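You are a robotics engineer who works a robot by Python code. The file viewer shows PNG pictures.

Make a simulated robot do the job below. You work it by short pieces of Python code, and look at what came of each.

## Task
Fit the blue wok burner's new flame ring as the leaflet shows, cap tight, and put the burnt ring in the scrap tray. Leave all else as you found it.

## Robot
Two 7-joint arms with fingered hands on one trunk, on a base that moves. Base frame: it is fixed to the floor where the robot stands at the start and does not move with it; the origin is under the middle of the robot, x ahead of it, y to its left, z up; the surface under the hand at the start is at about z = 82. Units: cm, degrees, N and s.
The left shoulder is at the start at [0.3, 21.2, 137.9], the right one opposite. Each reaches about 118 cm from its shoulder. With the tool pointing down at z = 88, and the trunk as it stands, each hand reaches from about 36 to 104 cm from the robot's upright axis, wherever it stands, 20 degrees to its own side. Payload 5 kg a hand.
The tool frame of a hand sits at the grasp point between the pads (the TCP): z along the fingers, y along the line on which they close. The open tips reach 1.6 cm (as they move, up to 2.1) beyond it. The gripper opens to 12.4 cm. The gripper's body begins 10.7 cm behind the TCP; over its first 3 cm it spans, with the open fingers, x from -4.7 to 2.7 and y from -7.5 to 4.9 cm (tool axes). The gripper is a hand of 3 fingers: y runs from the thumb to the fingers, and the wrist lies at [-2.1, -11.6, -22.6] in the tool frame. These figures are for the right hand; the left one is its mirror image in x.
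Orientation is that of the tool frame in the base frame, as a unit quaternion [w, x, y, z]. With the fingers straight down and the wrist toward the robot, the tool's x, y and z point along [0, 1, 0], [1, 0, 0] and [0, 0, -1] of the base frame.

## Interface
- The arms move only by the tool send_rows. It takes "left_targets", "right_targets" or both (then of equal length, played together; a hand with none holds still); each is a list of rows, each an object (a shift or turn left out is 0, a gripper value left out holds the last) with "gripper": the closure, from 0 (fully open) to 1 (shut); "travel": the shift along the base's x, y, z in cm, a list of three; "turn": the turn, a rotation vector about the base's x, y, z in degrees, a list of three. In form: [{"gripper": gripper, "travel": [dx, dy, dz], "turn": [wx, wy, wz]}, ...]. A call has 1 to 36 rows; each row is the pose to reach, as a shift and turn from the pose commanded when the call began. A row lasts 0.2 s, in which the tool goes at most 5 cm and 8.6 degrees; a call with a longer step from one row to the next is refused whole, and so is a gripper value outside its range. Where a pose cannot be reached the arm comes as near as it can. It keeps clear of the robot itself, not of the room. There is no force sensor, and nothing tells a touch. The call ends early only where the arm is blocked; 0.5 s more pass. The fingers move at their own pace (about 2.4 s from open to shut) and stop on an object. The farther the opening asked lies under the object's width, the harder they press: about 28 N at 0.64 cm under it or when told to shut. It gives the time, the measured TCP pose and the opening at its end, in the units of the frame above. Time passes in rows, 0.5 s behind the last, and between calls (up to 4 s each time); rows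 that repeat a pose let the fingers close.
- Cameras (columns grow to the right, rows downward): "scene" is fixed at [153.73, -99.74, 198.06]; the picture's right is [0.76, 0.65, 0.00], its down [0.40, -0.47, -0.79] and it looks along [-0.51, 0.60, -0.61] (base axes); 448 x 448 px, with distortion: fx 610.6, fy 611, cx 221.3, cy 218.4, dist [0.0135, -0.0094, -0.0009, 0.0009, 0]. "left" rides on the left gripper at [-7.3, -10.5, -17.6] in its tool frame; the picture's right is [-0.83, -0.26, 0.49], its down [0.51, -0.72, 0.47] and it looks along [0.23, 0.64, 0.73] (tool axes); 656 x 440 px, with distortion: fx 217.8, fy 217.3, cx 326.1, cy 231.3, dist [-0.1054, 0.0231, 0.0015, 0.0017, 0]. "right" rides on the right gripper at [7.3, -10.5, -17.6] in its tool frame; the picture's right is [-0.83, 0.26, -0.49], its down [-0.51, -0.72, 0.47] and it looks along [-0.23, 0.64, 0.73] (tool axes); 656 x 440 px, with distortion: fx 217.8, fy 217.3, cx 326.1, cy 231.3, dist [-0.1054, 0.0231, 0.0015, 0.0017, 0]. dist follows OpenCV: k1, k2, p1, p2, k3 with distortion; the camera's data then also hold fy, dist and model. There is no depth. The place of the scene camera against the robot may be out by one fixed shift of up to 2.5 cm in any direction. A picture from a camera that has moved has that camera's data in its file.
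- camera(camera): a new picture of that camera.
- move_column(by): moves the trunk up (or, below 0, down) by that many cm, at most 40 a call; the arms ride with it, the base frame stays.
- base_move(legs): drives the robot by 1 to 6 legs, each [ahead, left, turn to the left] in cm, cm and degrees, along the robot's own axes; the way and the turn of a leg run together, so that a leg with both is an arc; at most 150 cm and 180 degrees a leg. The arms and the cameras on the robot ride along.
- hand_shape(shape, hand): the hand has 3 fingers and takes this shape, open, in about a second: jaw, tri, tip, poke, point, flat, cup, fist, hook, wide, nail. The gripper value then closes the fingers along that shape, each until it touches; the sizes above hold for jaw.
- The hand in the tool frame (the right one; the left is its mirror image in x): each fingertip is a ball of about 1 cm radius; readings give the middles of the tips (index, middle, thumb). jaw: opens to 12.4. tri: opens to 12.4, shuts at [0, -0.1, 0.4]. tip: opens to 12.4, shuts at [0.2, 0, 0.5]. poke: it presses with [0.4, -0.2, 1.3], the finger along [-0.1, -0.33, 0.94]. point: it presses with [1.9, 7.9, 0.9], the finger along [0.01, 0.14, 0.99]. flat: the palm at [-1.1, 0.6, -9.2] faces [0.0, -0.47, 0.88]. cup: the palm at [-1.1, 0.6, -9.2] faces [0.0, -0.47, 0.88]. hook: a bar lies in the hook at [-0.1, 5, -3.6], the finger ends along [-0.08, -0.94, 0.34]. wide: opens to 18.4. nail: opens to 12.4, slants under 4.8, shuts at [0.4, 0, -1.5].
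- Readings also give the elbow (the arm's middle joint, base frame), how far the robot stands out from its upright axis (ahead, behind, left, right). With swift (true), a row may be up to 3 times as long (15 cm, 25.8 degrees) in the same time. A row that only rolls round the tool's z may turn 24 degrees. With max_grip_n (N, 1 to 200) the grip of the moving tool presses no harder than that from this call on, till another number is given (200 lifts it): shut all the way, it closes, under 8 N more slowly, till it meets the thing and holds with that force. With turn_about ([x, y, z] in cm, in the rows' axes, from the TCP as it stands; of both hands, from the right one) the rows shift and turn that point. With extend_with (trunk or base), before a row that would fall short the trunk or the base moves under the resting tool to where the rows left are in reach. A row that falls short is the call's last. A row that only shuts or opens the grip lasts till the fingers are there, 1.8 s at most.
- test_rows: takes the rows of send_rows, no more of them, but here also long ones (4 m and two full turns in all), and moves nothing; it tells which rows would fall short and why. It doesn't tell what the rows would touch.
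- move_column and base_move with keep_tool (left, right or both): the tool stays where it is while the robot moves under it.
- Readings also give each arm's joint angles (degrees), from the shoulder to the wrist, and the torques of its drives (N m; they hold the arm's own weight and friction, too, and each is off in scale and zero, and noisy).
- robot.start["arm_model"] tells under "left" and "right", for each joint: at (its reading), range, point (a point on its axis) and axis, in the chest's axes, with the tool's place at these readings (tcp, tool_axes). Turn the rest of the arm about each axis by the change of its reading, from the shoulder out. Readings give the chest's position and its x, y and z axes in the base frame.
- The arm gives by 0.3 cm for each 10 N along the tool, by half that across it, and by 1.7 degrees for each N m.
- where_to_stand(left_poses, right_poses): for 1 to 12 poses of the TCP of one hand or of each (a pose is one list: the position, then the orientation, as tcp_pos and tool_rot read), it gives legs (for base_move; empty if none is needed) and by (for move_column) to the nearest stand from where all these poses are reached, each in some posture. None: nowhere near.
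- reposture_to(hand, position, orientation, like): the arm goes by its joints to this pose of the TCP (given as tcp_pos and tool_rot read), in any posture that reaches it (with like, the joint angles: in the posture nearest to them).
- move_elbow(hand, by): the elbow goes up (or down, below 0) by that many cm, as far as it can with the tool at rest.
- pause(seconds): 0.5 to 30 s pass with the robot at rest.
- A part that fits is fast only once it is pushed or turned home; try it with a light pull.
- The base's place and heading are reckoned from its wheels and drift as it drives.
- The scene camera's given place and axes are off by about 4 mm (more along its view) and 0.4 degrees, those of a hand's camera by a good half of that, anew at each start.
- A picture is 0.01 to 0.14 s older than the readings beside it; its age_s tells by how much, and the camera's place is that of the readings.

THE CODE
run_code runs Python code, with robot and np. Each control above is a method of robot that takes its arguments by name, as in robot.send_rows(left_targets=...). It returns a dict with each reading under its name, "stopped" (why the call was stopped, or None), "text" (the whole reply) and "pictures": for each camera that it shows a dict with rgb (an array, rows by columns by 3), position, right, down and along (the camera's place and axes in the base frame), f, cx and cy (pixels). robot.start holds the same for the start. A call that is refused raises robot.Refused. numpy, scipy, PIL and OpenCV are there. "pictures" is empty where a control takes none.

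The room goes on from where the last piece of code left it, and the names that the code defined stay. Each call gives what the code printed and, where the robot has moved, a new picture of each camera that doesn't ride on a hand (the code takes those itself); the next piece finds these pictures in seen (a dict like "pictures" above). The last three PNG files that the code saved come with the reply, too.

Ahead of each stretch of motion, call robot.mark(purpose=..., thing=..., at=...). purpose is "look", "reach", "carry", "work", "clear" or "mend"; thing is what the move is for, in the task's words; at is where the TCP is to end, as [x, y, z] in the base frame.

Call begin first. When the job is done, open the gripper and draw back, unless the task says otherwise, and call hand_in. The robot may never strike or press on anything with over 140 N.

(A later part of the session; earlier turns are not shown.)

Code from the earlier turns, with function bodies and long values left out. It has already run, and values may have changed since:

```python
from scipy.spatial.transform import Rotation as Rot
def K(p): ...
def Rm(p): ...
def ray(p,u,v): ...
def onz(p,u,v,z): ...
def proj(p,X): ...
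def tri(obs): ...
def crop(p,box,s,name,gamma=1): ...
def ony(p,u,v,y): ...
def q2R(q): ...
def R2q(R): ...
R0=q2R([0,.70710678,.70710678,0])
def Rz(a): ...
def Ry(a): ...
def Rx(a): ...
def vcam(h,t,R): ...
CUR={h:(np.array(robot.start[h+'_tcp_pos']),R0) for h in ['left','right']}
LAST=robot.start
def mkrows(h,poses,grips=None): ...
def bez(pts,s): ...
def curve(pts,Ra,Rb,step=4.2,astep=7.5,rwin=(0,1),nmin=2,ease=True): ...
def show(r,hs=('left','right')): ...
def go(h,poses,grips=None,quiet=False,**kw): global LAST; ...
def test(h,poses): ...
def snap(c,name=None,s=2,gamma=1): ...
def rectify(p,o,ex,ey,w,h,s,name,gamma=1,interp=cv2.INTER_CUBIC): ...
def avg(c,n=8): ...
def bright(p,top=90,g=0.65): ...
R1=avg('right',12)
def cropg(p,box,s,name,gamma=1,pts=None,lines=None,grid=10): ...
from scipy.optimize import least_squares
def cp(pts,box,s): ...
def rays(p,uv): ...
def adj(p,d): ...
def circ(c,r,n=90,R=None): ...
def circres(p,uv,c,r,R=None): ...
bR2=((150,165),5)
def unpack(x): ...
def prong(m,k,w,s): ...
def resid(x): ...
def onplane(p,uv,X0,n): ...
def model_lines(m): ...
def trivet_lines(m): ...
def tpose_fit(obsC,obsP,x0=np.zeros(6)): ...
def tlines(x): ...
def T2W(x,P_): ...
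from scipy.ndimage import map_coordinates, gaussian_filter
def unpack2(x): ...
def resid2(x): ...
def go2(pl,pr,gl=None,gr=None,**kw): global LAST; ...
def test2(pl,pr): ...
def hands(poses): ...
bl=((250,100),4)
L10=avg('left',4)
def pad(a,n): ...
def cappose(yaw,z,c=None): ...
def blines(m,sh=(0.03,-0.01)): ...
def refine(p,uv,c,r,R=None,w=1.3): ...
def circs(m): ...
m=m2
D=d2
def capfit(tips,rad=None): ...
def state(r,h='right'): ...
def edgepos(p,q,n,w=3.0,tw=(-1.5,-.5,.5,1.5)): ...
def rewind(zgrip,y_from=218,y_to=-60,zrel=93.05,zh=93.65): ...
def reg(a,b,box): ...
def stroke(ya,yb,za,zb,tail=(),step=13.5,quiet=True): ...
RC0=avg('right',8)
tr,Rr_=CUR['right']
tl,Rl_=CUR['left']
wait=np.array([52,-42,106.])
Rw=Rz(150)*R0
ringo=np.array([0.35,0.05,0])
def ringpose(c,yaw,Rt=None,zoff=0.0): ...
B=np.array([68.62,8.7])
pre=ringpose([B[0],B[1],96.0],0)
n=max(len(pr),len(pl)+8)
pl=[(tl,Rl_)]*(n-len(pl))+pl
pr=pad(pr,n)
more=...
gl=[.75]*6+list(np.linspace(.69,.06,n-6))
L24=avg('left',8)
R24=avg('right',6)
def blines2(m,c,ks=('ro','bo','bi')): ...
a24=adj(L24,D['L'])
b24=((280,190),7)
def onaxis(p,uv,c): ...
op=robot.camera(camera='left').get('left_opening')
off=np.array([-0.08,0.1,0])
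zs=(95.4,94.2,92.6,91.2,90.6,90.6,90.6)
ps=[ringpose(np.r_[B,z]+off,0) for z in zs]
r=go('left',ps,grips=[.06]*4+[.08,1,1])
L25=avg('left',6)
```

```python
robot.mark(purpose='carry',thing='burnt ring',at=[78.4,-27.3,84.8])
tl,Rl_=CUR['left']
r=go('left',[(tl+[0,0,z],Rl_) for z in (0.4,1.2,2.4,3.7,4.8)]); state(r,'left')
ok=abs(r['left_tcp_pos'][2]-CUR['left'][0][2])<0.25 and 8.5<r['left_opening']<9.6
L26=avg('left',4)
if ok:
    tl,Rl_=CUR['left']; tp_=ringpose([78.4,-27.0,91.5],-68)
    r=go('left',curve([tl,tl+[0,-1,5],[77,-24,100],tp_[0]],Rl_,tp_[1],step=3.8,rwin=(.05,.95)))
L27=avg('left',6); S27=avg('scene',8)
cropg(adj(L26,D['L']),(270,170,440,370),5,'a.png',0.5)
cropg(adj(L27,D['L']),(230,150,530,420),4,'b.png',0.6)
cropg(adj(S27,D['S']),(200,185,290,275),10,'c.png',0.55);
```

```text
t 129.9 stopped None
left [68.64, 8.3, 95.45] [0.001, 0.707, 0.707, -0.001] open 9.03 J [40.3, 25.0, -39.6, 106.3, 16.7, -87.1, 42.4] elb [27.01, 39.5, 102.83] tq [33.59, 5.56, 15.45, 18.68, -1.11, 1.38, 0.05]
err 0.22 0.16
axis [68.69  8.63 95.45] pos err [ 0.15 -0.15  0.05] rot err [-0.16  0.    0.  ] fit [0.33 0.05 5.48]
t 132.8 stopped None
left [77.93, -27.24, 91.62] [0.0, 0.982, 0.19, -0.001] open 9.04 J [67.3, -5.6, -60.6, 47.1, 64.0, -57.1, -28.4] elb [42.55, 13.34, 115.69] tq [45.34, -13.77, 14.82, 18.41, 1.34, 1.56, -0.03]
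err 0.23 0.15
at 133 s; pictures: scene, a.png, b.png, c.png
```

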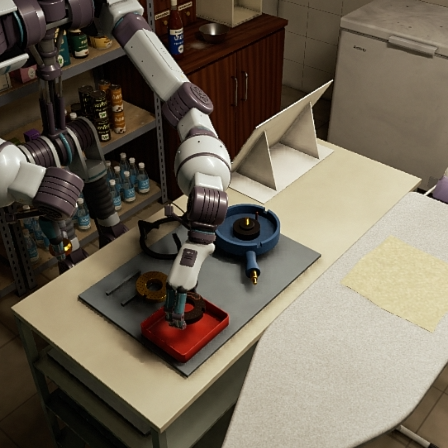

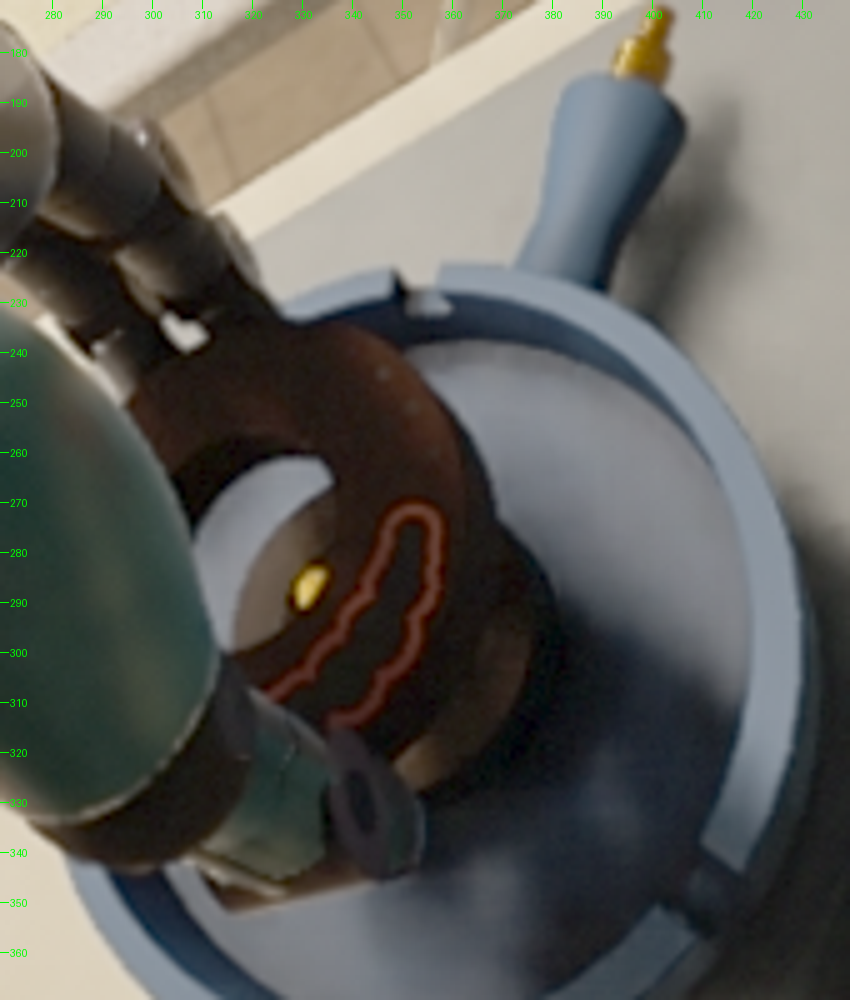

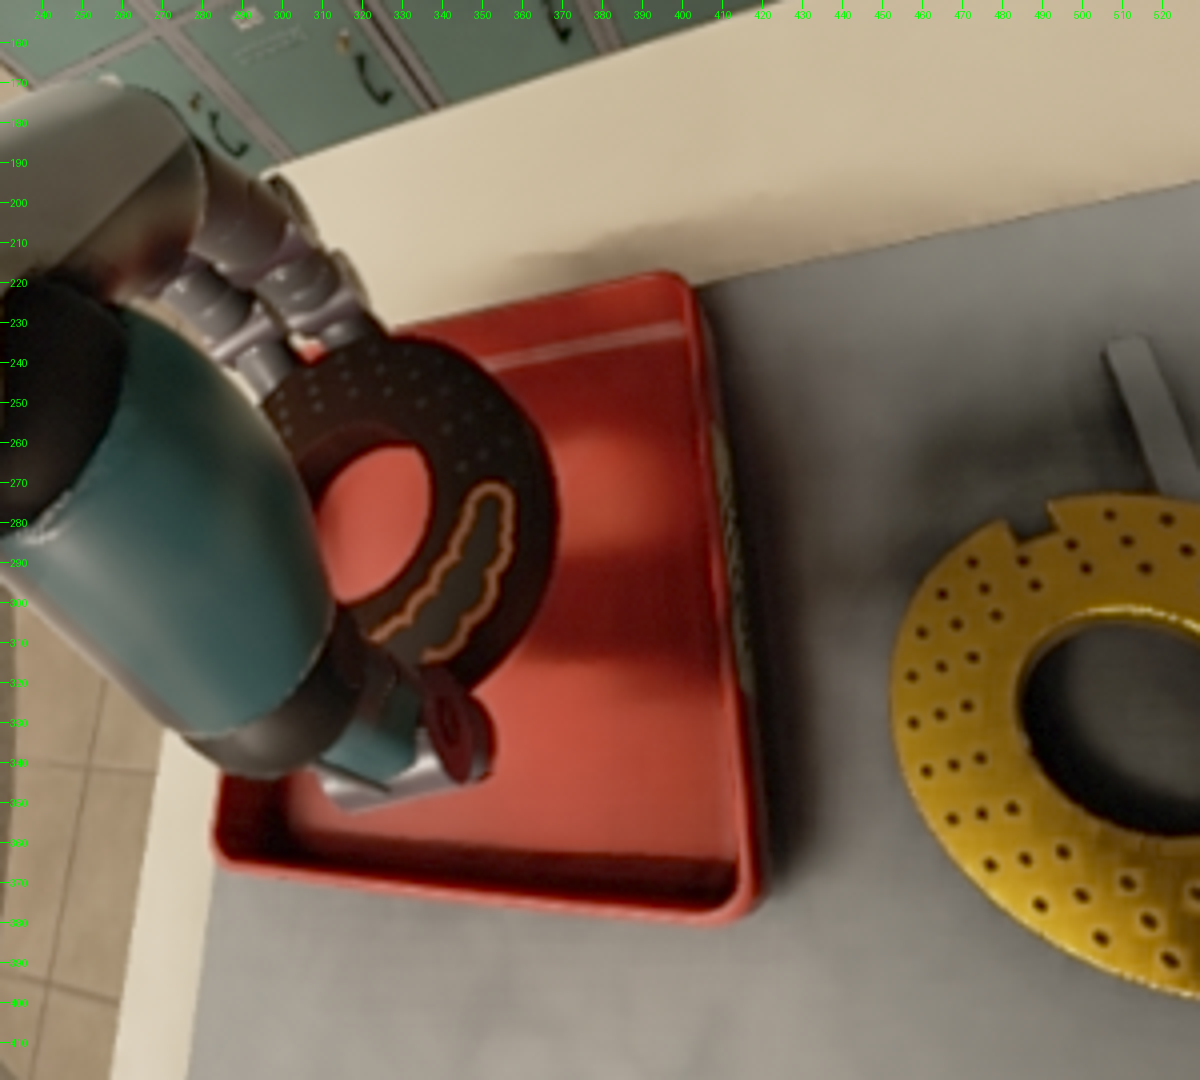

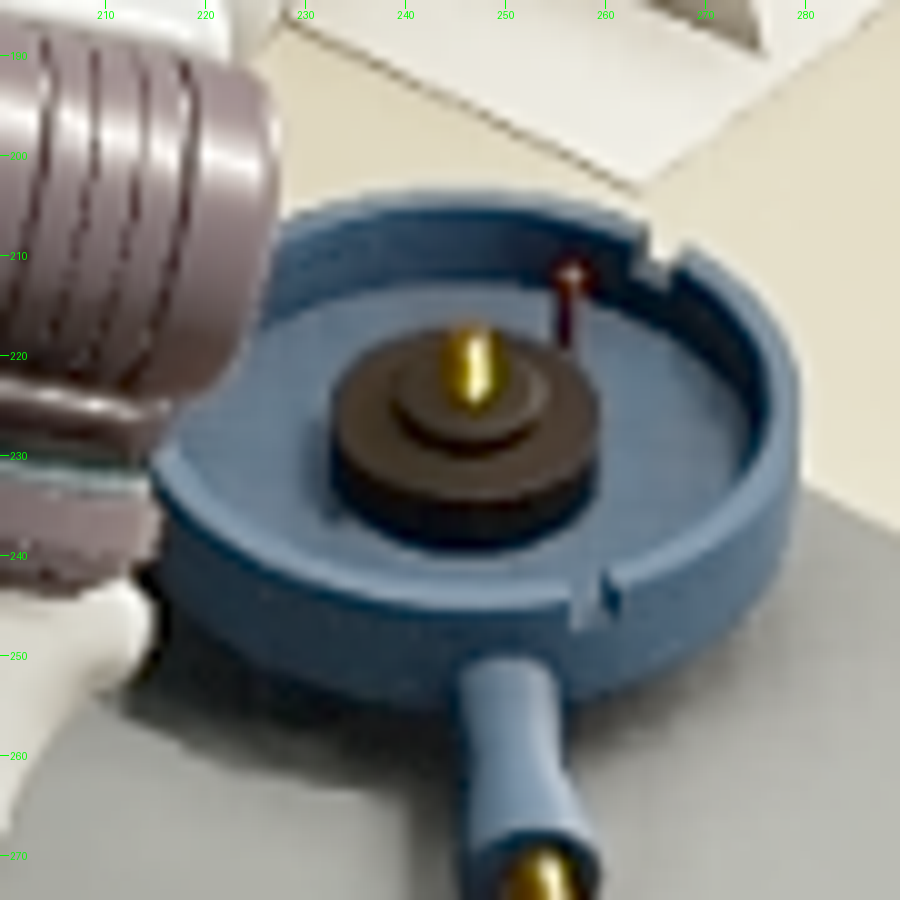

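```python
a27=adj(L27,D['L']); aR=adj(R1,D['R']); a10=adj(L10,D['L']); b27=((230,150),4)
print('NR',tri([(a27,*cp([(682,277)],*b27)[0]),(aR,*cp([(845,567)],*bR2)[0])]))
print('NL',tri([(a27,*cp([(740,912)],*b27)[0]),(aR,*cp([(397,310)],*bR2)[0])]))
print('FL',tri([(a27,*cp([(219,858)],*b27)[0]),(aR,*cp([(600,60)],*bR2)[0])]))
print('rib2',tri([(a27,*cp([(1143,338)],*b27)[0]),(aR,*cp([(601,877)],*bR2)[0]),(a10,*cp([(1185,121)],*bl)[0])]))
for z in (83,83.4,83.8): print(z,onz(a27,*cp([(600,342)],*b27)[0],z),onz(a27,*cp([(900,247)],*b27)[0],z),onz(a27,*cp([(200,980)],*b27)[0],z),onz(aR,*cp([(745,900)],*bR2)[0],z),onz(aR,*cp([(690,1100)],*bR2)[0],z))
cropg(a27,(440,260,600,420),8,'a.png',0.7)
cropg(aR,(175,250,265,335),12,'b.png',0.9)
cropg(a10,(425,115,520,185),12,'c.png',0.8);
```

```text
NR (array([ 70.89, -35.46,  86.57]), [array([0.3, 0.3]), array([ 0.3, -0.1])])
NL (array([ 71.04, -19.16,  86.81]), [array([0.3, 0.9]), array([0.5, 0.1])])
FL (array([ 86.44, -19.18,  85.19]), [array([0.1, 0.1]), array([0.1, 0. ])])
rib2 (array([ 59.73, -32.35,  83.7 ]), [array([-0.2,  0.7]), array([ 0.1, -0.1]), array([ 0.7, -0.3])])
83 [ 74.55 -35.96  83.  ] [ 64.68 -37.23  83.  ] [ 88.36 -15.5   83.  ] [ 60.87 -37.03  83.  ] [ 55.32 -37.31  83.  ]
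83.4 [ 74.44 -35.72  83.4 ] [ 64.72 -36.97  83.4 ] [ 88.03 -15.58  83.4 ] [ 60.79 -36.88  83.4 ] [ 55.3  -37.16  83.4 ]
83.8 [ 74.32 -35.48  83.8 ] [ 64.76 -36.72  83.8 ] [ 87.71 -15.65  83.8 ] [ 60.71 -36.73  83.8 ] [ 55.29 -37.    83.8 ]
at 133 s; pictures: a.png, b.png, c.png
```

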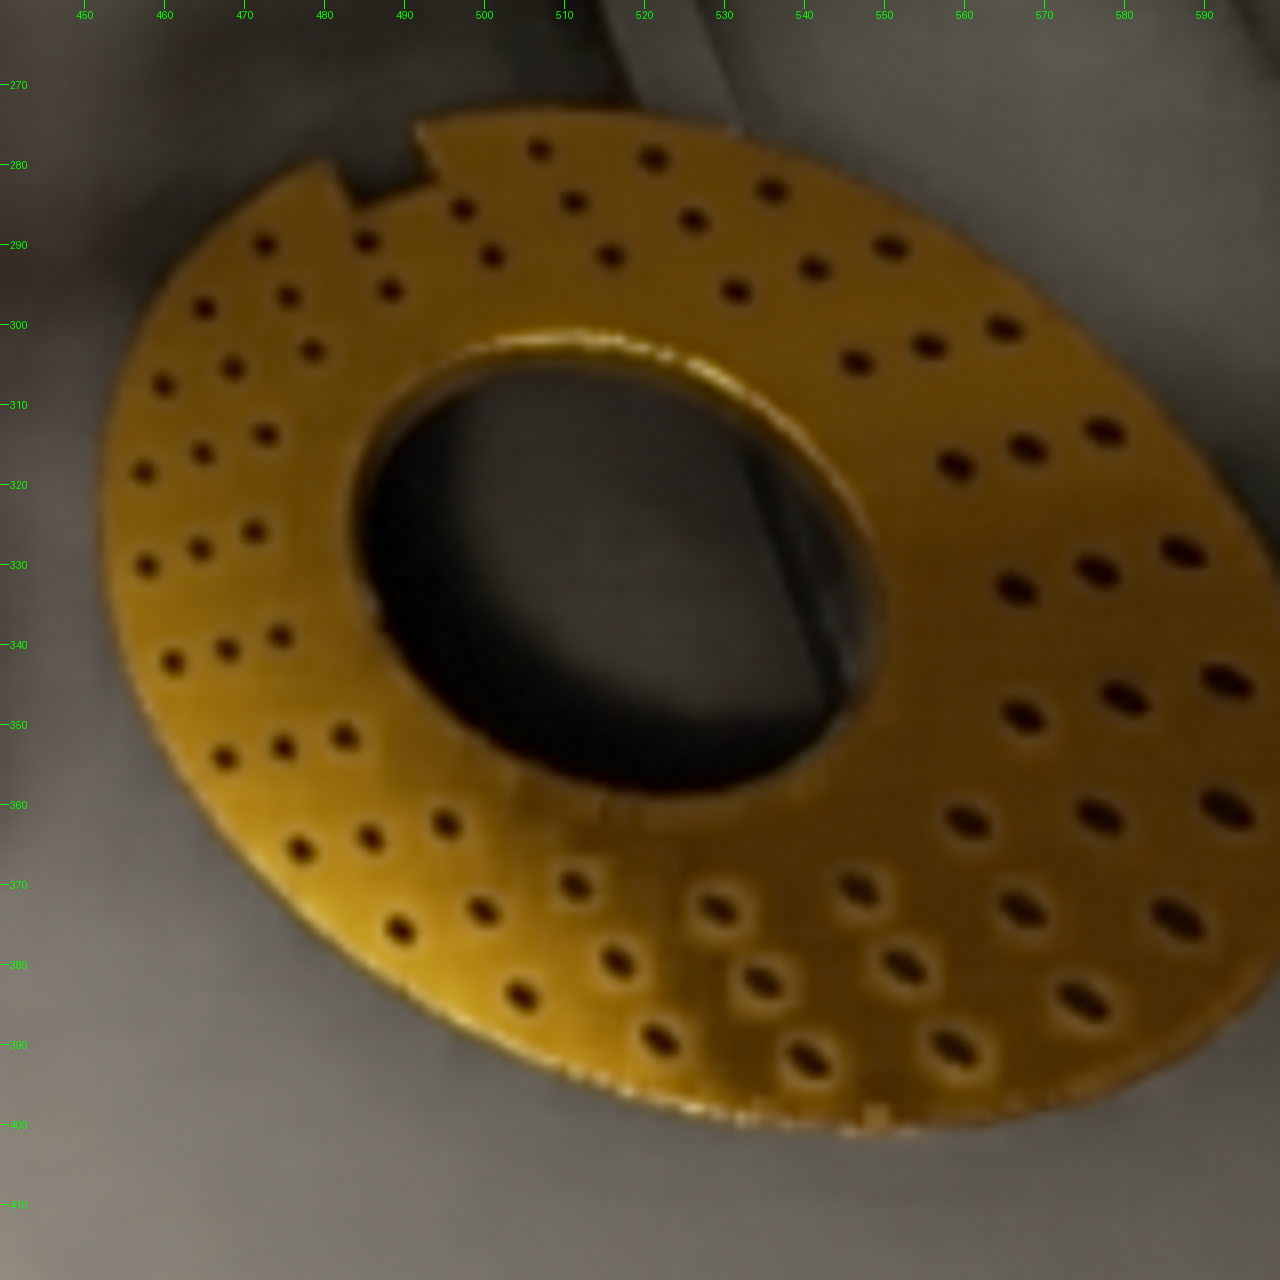

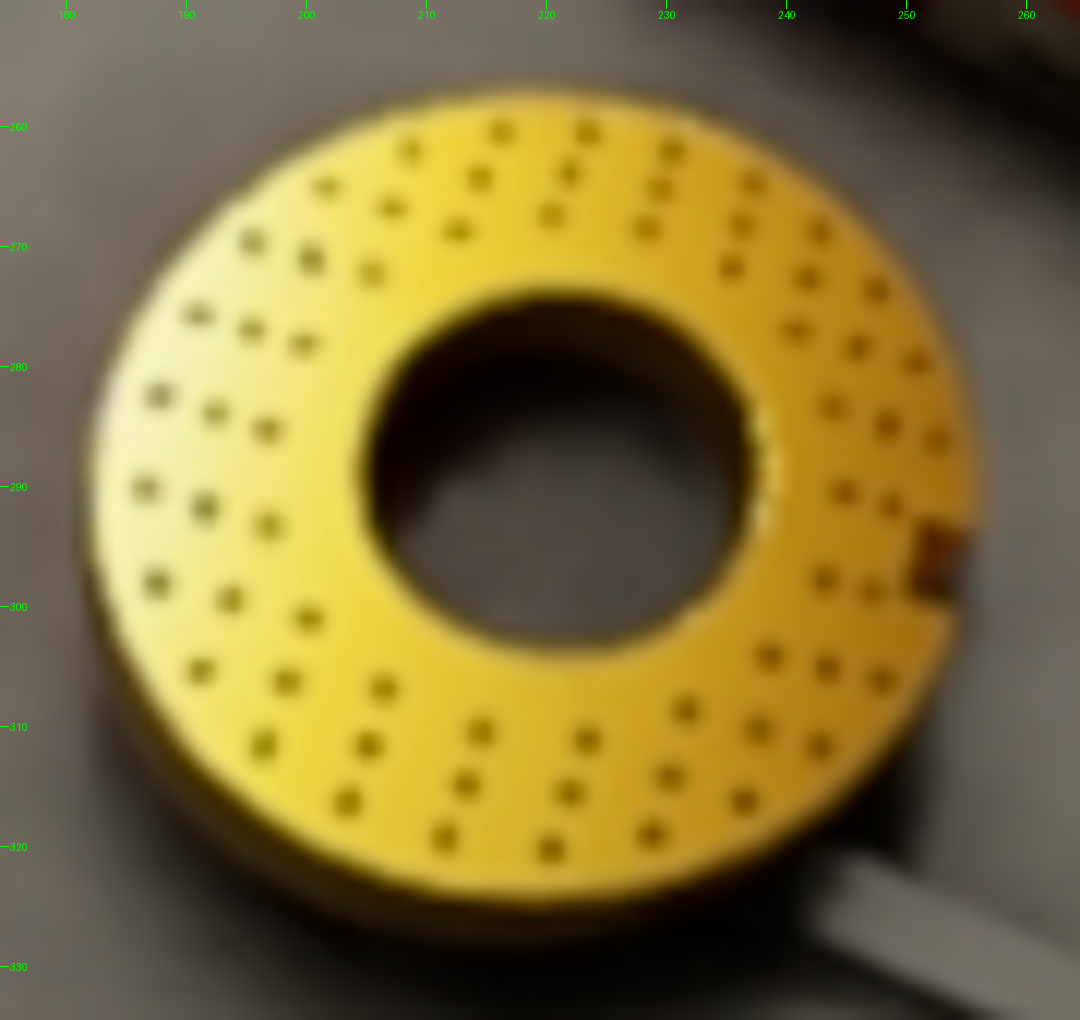

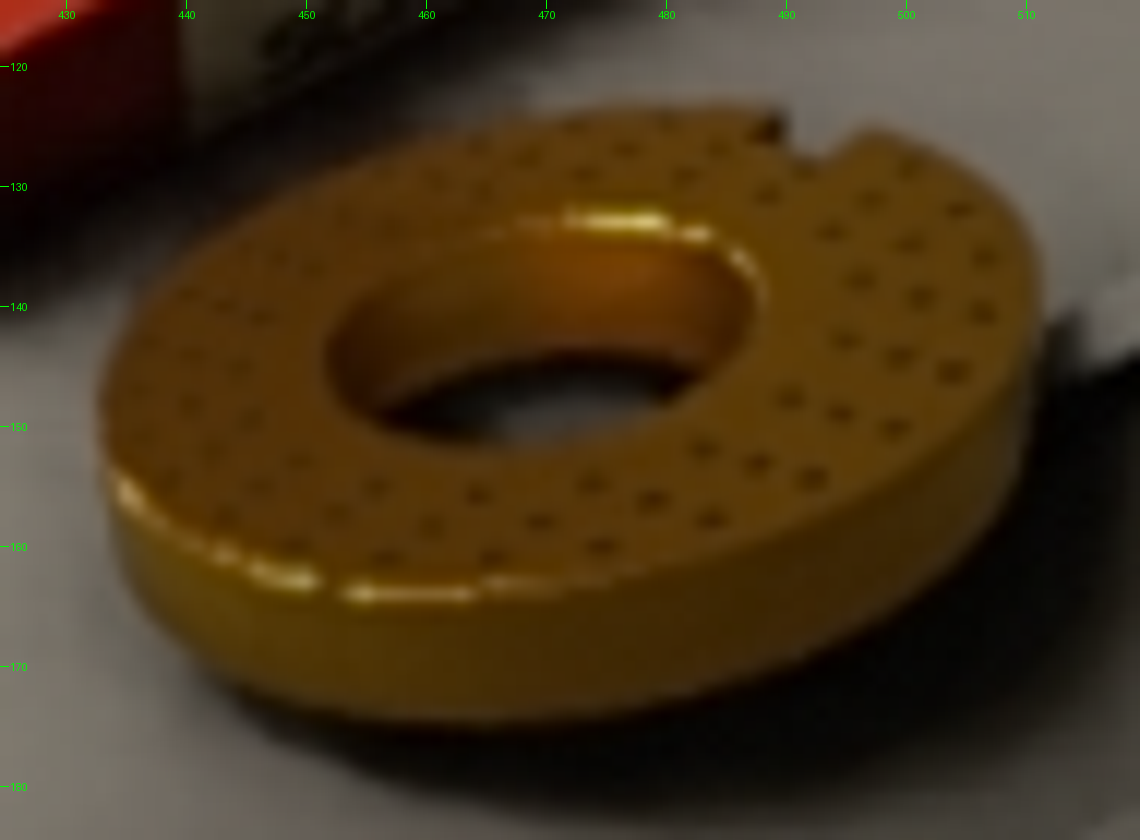

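```python
bh=((440,260),8)
H0=cp([(540,150),(654,159),(772,190),(890,248),(1004,329),(1105,432),(1183,553),(1227,682),(1228,810),(1178,920),(1084,1002),(954,1049),(809,1060),(661,1041),(521,997),(400,930),(301,850),(225,758),(173,662),(147,566),(145,472),(164,385),(204,308),(265,245)],*bh)
H1=cp([(464,209),(574,202),(694,221),(815,269),(929,347),(1027,449),(1097,571),(1125,699),(1100,818),(1023,911),(904,968),(763,983),(618,963),(483,911),(371,838),(284,747),(228,651),(201,550),(204,453),(234,369),(289,297),(367,242)],*bh)
H2=cp([(492,257),(611,257),(736,292),(856,363),(956,466),(1016,590),(1024,718),(968,823),(860,890),(718,910),(576,886),(447,825),(345,738),(280,636),(254,532),(266,435),(313,351),(391,291)],*bh)
NC=cp([(415,123),(441,184),(357,209),(327,157)],*bh)
def holes(g):
    out=[]
    for r_,ph,N,k in ((g[0],g[3],26,24),(g[1],g[4],22,22),(g[2],g[5],18,18)):
        a=np.radians(ph-360/N*np.arange(k)); out.append(np.c_[r_*np.cos(a),r_*np.sin(a),0*a])
    return np.vstack(out)
def notchpts(g): return np.array([[4.77,-g[6],0],[g[7],-g[6],0],[g[7],g[6],0],[4.77,g[6],0]])
def RP(x): return Rot.from_rotvec([x[3],x[4],0],degrees=True)*Rz(x[5])
def rw(x,X): return x[:3]+RP(x).apply(X)
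HR=cp([(882,680),(820,746),(744,802),(652,835),(551,850),(445,838),(348,803),(264,746),(201,671),(157,583),(146,489),(160,396),(198,314),(253,242),(327,187),(411,150),(501,133),(588,133),(673,151),(752,183),(820,231),(877,290),(917,362),(936,440)],(175,250),12)
ro_=cp([(103,520),(165,280),(560,105),(800,162),(1050,305),(1220,480),(150,720),(300,920)],*bh)
def rs(z):
    x=z[:6];g=z[6:14]; dR=z[14:20]
    r=[(proj(a27,rw(x,holes(g)))-np.vstack([H0,H1,H2])).ravel()/.15,(proj(a27,rw(x,notchpts(g)))-NC).ravel()/.3,(proj(adj(aR,dR),rw(x,holes(g)[:24]))-HR).ravel()/.2,dR/np.array([.1,.1,.15,.15,.15,.15]),circres(a27,ro_,x[:3]-[0,0,.05],4.8,RP(x))/.5]
    return np.concatenate(r)
s=least_squares(rs,np.r_[62.9,-22.8,85.3,1,6,-78,4.3,3.7,3.1,-20,-8,-10,.5,4.1,np.zeros(6)],loss='soft_l1')
xn=s.x[:6];G=s.x[6:14];print(xn,G,s.x[14:],np.sqrt(np.mean(s.fun**2)))
HL=holes(G)
def blobs(p,uv,w=2.0,sig=0.7):
    g=p['f32'].sum(2); g=np.log(g+20); d=gaussian_filter(g,sig*2.5)-gaussian_filter(g,sig); out=[];sc=[]
    o=np.arange(-w,w+.01,.1); ox,oy=np.meshgrid(o,o)
    from scipy.ndimage import spline_filter
    ds=spline_filter(d,3)
    for q in uv:
        v=map_coordinates(ds,[q[1]+oy,q[0]+ox],order=3,prefilter=False,mode='nearest'); v[ox**2+oy**2>w*w]=-9; i=np.unravel_index(v.argmax(),v.shape)
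        out.append(q+[ox[i],oy[i]]); sc.append(v[i] if np.hypot(ox[i],oy[i])<w-.15 else -1)
    return np.array(out),np.array(sc)
cropg(a10,(425,115,520,185),12,'c.png',0.7,pts=rw(xn,HL),lines=[circ(rw(xn,[0,0,-1.6]),4.8,90,RP(xn))])
print('hole r',[np.hypot(*RP(xn).inv().apply(onplane(a27,q,xn[:3],RP(xn).apply([0,0,1]))-xn[:3])[:2]).round(2) for q in cp([(352,520),(560,338),(800,430),(670,795),(480,735)],*bh)])
print('low edge',rw(xn,circ([0,0,-1.6],4.8))[:,2].min())
```

```text
[ 62.84 -23.03  85.66   0.18   8.06 -78.01] [  4.31   3.72   3.15 -20.56  -7.95  -9.74   0.48   4.06] [ 0.07 -0.01 -0.05 -0.    0.09  0.08] 0.6189404709234851
hole r [np.float64(2.19), np.float64(2.22), np.float64(2.29), np.float64(2.19), np.float64(2.2)]
low edge 83.40293811297656
at 133 s; pictures: c.png
```

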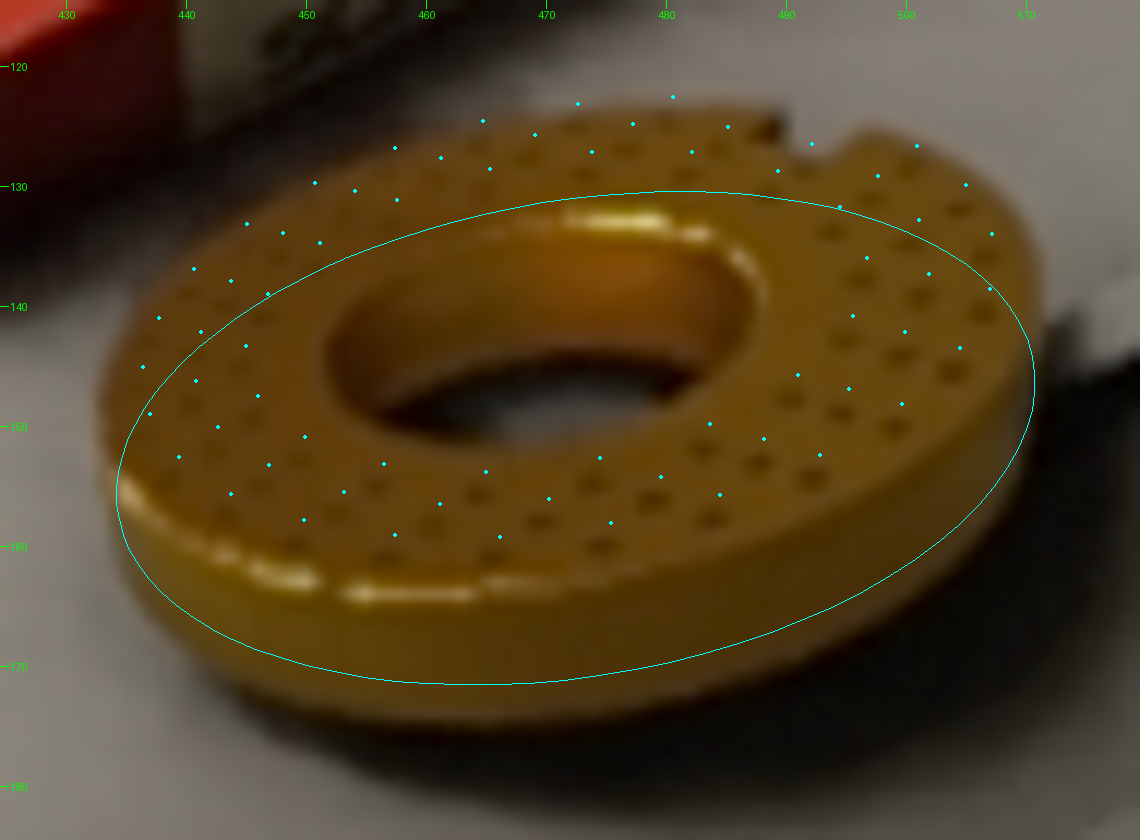

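```python
ps=[ringpose([78.05,-26.85,z],-68) for z in (90.2,88.0,86.3,85.2,84.72)]
r=go('left',ps); state(r,'left'); print(r['left_fingertips'])
L28=avg('left',6); a28=adj(L28,D['L'])
cropg(a28,(230,130,600,400),4,'b.png',0.6,pts=rw(xn,HL));
```

```text
t 134.2 stopped None
left [77.82, -27.17, 85.12] [0.004, 0.982, 0.191, 0.001] open 8.72 J [69.7, -5.9, -76.0, 39.8, 79.3, -46.1, -32.1] elb [42.65, 12.91, 117.3] tq [37.23, -9.79, 8.37, 9.55, 0.5, 0.56, -0.03]
err 0.48 0.47
axis [ 78.29 -27.    85.12] pos err [ 0.11 -0.24  0.4 ] rot err [-0.43 -0.2   0.01] fit [0.5  0.02 5.51]
[[-0.89, 5.35, 0.43], [1.64, 5.41, 0.4], [0.07, -5.48, 0.38]]
at 134 s; pictures: scene, b.png
```

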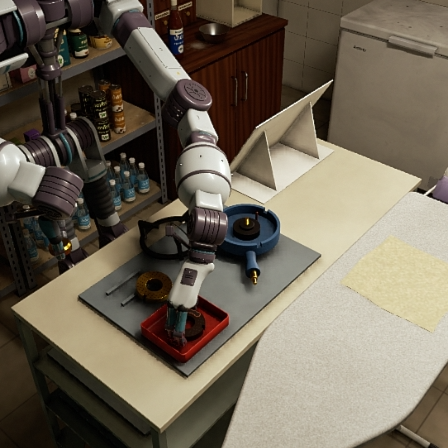

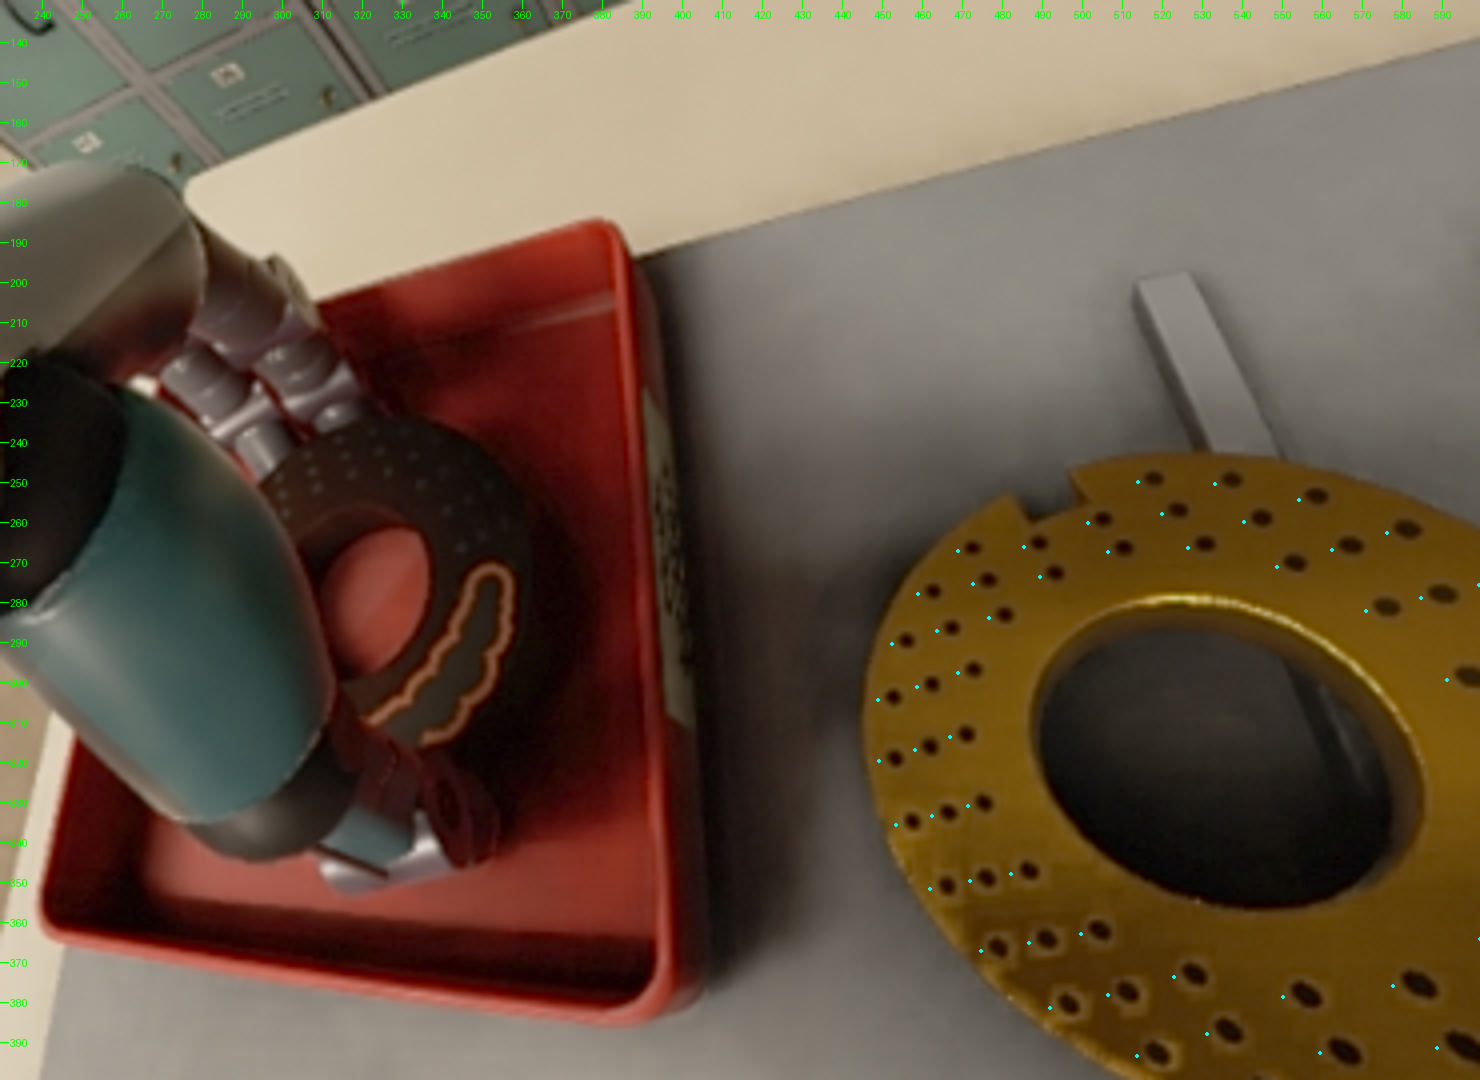

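```python
robot.mark(purpose='clear',thing='burnt ring',at=[77.7,-26.9,89])
t0=CUR['left'][0]+[0.05,-0.1,0.35]; Ra=CUR['left'][1]
go('left',[(t0,Ra),(t0,Ra)],grips=[1,.13],quiet=True)
robot.mark(purpose='reach',thing='new flame ring',at=[62.8,-23.0,85.4])
Rtn=Rot.from_rotvec([xn[3],xn[4],0],degrees=True); nn=Rtn.apply([0,0,1])
ringo=np.array([0.38,0.05,0])
YA=xn[5]-3.8
pre=ringpose(xn[:3]+nn*4.0,YA,Rtn)
path=curve([t0,t0+[0,0,9],[72,-25,95],pre[0]+nn*4,pre[0]],Ra,pre[1],step=3.4,rwin=(.25,.9))
for t,R in path: print(t)
r=go('left',path,grips=[.13,.13]+[.04]*(len(path)-2)); print(r['left_fingertips'])
L29=avg('left',8); a29=adj(L29,D['L'])
cropg(a29,(270,200,430,370),7,'b.png',0.7,pts=rw(xn,HL));
```

```text
[ 77.67 -27.    86.81]
[ 76.86 -26.73  89.83]
[ 74.9  -26.12  92.19]
[ 72.1  -25.3   93.34]
[ 69.06 -24.47  93.45]
[ 66.08 -23.71  92.73]
[ 63.57 -23.14  90.97]
[ 63.02 -23.04  89.67]
t 138.1 stopped None
left [63.16, -23.27, 89.55] [-0.007, 0.995, 0.073, -0.068] open 11.64 J [71.4, 9.9, -83.9, 72.6, 87.3, -53.5, -24.6] elb [43.66, 25.86, 117.94] tq [40.75, -4.38, 21.09, 8.9, 1.2, 1.03, 0.09]
err 0.29 0.3
[[-0.85, 6.76, 0.45], [1.69, 6.91, 0.45], [0.05, -7.08, 0.33]]
at 138 s; pictures: scene, b.png
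```

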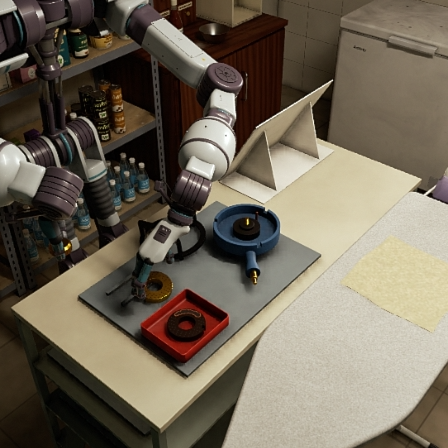

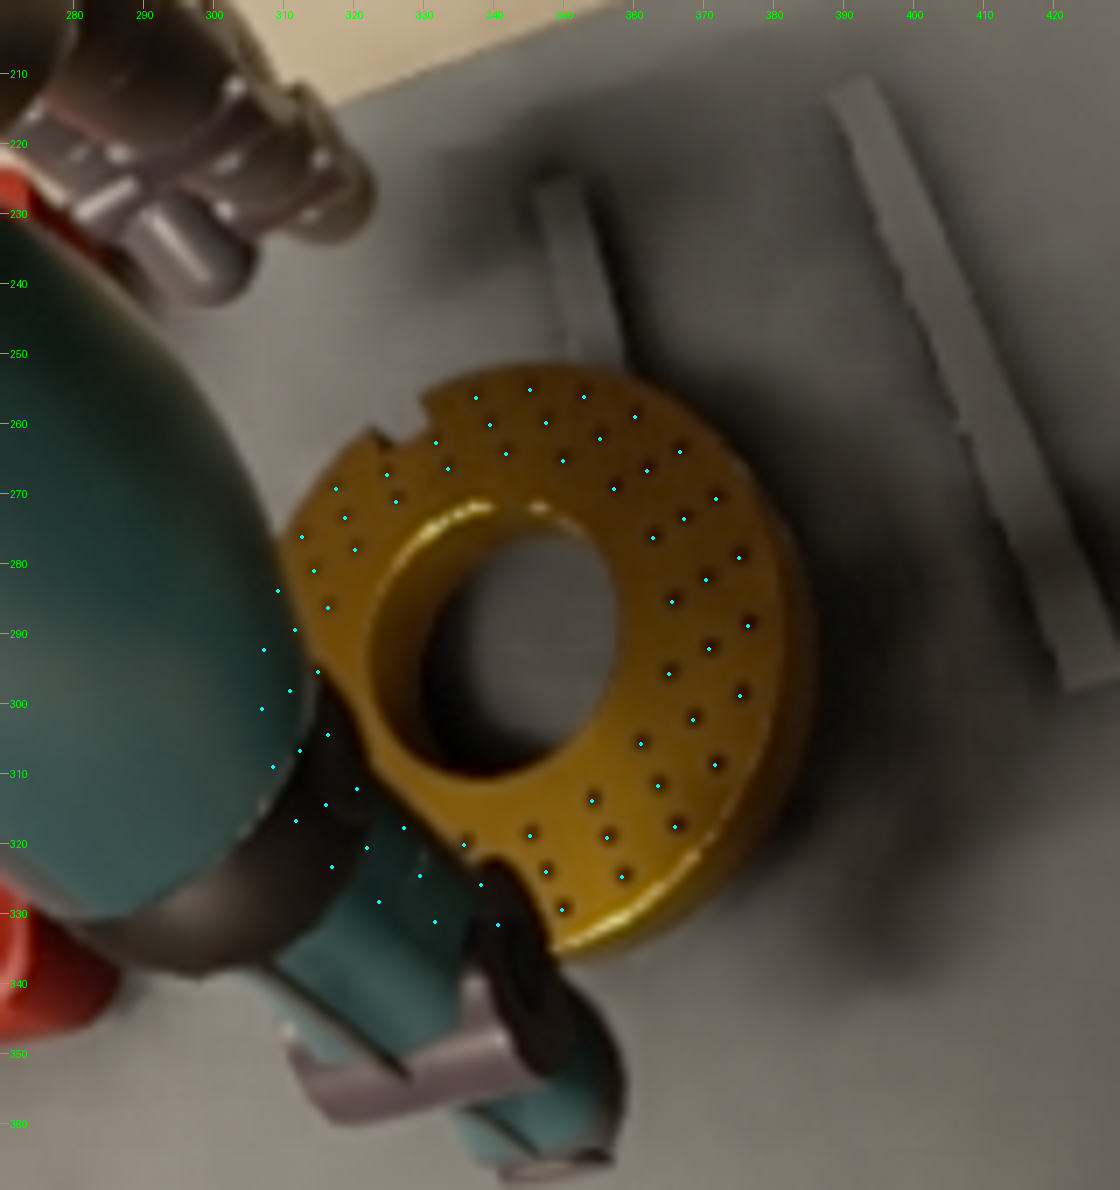

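```python
def ringfit(p,x,its=(2.0,1.2),mask=None,thr=0.02,fixtilt=None):
    x=np.array(x,float)
    for w in its:
        uv=proj(p,rw(x,HL)); q,sc=blobs(p,uv,w); ok=sc>thr
        if mask is not None: ok&=mask(uv)
        def f(z):
            r=(proj(p,rw(z,HL[ok]))-q[ok]).ravel()/.15
            return r if fixtilt is None else np.r_[r,(z[3:5]-fixtilt[:2])/fixtilt[2]]
        s=least_squares(f,x,loss='cauchy'); x=s.x
    sd=np.sqrt(np.diag(np.linalg.inv(s.jac.T@s.jac)))
    print('ring',x,'sd',sd,'n',ok.sum(),'med',np.median(np.abs(s.fun))*.15); return x
vis=lambda uv:(uv[:,0]>np.interp(uv[:,1],[240,260,280,295,310,322,340],[292,304,313,319,327,342,350]))
xn2=ringfit(a29,xn,mask=vis)
off=np.array([-0.1,0.2,0.05])
ps=[ringpose(xn[:3]+nn*z+off,YA,Rtn) for z in (3.0,1.5,0.2,-0.35,-0.35,-0.35)]
r=go('left',ps,grips=[.04]*3+[.08,1,1]); state(r,'left'); print(r['left_fingertips'])
L30=avg('left',8); a30=adj(L30,D['L'])
cropg(a30,(260,190,420,360),7,'b.png',0.7,pts=rw(xn,HL));
```

```text
ring [ 62.79 -23.05  85.72  -0.48   8.28 -78.05] sd [0.01 0.01 0.03 0.25 0.22 0.07] n 43 med 0.0840737196166117
t 140.9 stopped None
left [62.44, -22.94, 85.36] [-0.007, 0.995, 0.072, -0.068] open 9.01 J [69.2, 9.5, -85.2, 70.8, 86.7, -51.1, -26.6] elb [42.67, 25.86, 116.01] tq [39.89, -7.96, 20.45, 10.62, 1.34, 1.28, 0.12]
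err 0.18 0.24
axis [ 62.92 -22.87  85.29] pos err [ 0.13 -0.11 -0.06] rot err [ 0.07 -0.22  0.08] fit [0.49 0.   5.51]
[[-0.91, 5.33, 0.45], [1.55, 5.41, 0.54], [-0.09, -5.48, 0.39]]
at 141 s; pictures: scene, b.png
```

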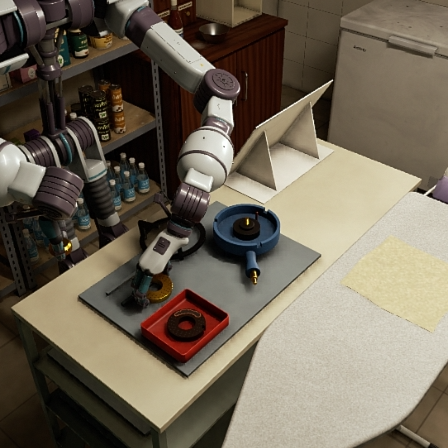

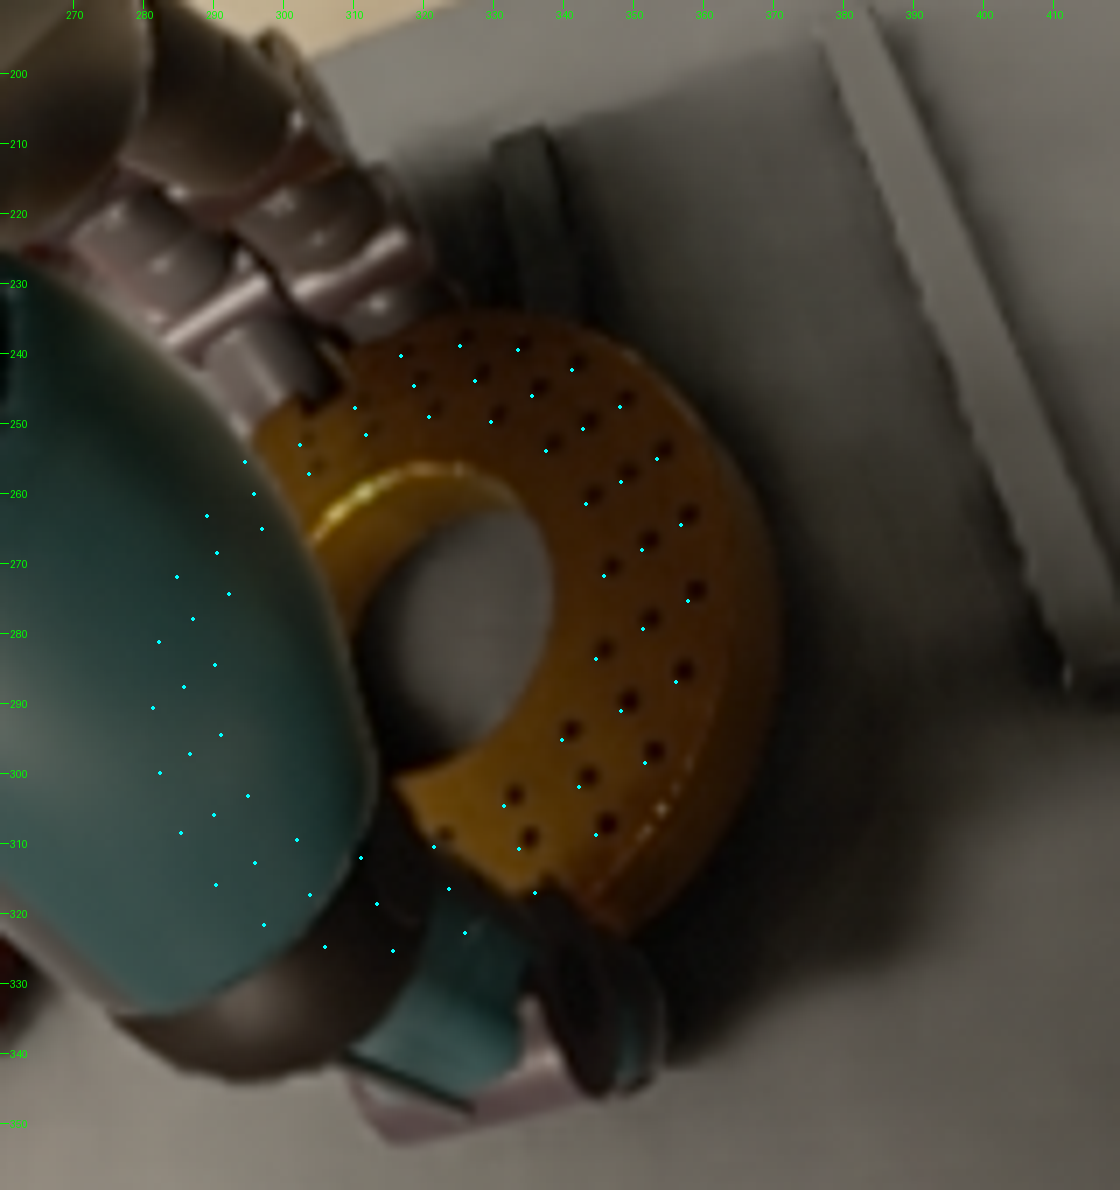

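```python
visg=lambda uv:(uv[:,0]>np.interp(uv[:,1],[240,255,275,300,312,318],[290,299,309,317,328,345]))
x30=ringfit(a30,xn+[-.1,-.1,0.05,0,0,0],its=(2.5,1.2),mask=visg)
def intool(x,r,h='left'):
    R=q2R(r[h+'_tool_rot']); t=np.array(r[h+'_tcp_pos'])
    o=R.inv().apply(x[:3]-t); Q=R.inv()*RP(x); nt=Q.apply([1,0,0]); print('centre in tool',o,'normal',Q.apply([0,0,1]),'notch vs y',np.degrees(np.arctan2(nt[0],nt[1]))); return o,Q
o30,Q30=intool(x30,r)
robot.mark(purpose='carry',thing='new flame ring',at=[68.6,8.4,90.6])
tl,Ra=CUR['left']; YB=89.5-3.8
pre=ringpose([B[0],B[1],95.0],YB)
path=curve([tl,tl+[0,0,14],[65,-10,103],[68.6,8,104],pre[0]],Ra,pre[1],step=3.4,astep=8.0,rwin=(.06,.93))
print(len(path)); 
for t,R in path[:5]+path[-5:]: print(t)
h=len(path)//2
r=go('left',path); state(r,'left'); print(r['left_fingertips'])
L31=avg('left',8); a31=adj(L31,D['L']); S31=avg('scene',8); r31=r
Rm_=q2R(r['left_tool_rot']); Qw=Rm_*Q30; nw=Qw.apply([0,0,1]); nx_=Qw.apply([1,0,0])
xg_=np.r_[np.array(r['left_tcp_pos'])+Rm_.apply(o30),-np.degrees(nw[1]),np.degrees(nw[0]),np.degrees(np.arctan2(nx_[1],nx_[0]))]
x31=ringfit(a31,xg_,its=(2.5,1.2),mask=visg); o31,Q31=intool(x31,r)
cropg(a31,(260,190,440,380),6,'a.png',0.6,pts=rw(x31,HL),lines=blines2(m,B,('bo','bi'))+[circ([B[0],B[1],92.6],.45)])
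cropg(adj(S31,D['S']),(200,175,290,275),10,'c.png',0.55);
```

```text
ring [ 62.72 -23.15  85.57  -0.12   8.41 -77.83] sd [0.01 0.02 0.04 0.24 0.26 0.09] n 33 med 0.049400466795788134
centre in tool [ 0.22  0.24 -0.25] normal [ 0.01 -0.   -1.  ] notch vs y 3.867443032265794
24
[ 62.33 -22.74  87.25]
[ 62.41 -22.39  89.39]
[ 62.52 -21.86  91.08]
[ 62.67 -21.11  92.69]
[ 62.87 -20.15  94.18]
[ 67.89   3.95 100.3 ]
[68.23  5.54 99.56]
[68.55  6.95 98.53]
[68.89  8.32 96.46]
[69.    8.62 95.  ]
t 146.2 stopped None
left [69.1, 8.44, 94.86] [-0.001, 0.037, 0.999, 0.002] open 8.86 J [84.7, 20.6, -97.5, 84.5, 61.7, -110.2, 150.3] elb [45.39, 34.71, 127.67] tq [44.63, 0.57, 22.09, 3.58, -1.24, -0.93, 0.22]
err 0.25 0.26
axis [68.81  8.45 94.86] pos err [ 0.1  -0.18 -0.14] rot err [0.23 0.11 0.06] fit [ 0.29 -0.01  5.48]
[[-0.91, 5.33, 0.45], [1.54, 5.32, 0.49], [-0.09, -5.48, 0.39]]
code55:11: RuntimeWarning: invalid value encountered in sqrt
  sd=np.sqrt(np.diag(np.linalg.inv(s.jac.T@s.jac)))
ring [69.32  7.38 96.58  0.35  2.14 86.39] sd [        nan         nan         nan  5759182.76 53054215.36         nan] n 2 med 6.3437965991397505e-09
centre in tool [-0.3  -1.03 -1.73] normal [-0.04  0.   -1.  ] notch vs y 0.6263361463234635
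at 146 s; pictures: scene, a.png, c.png
```

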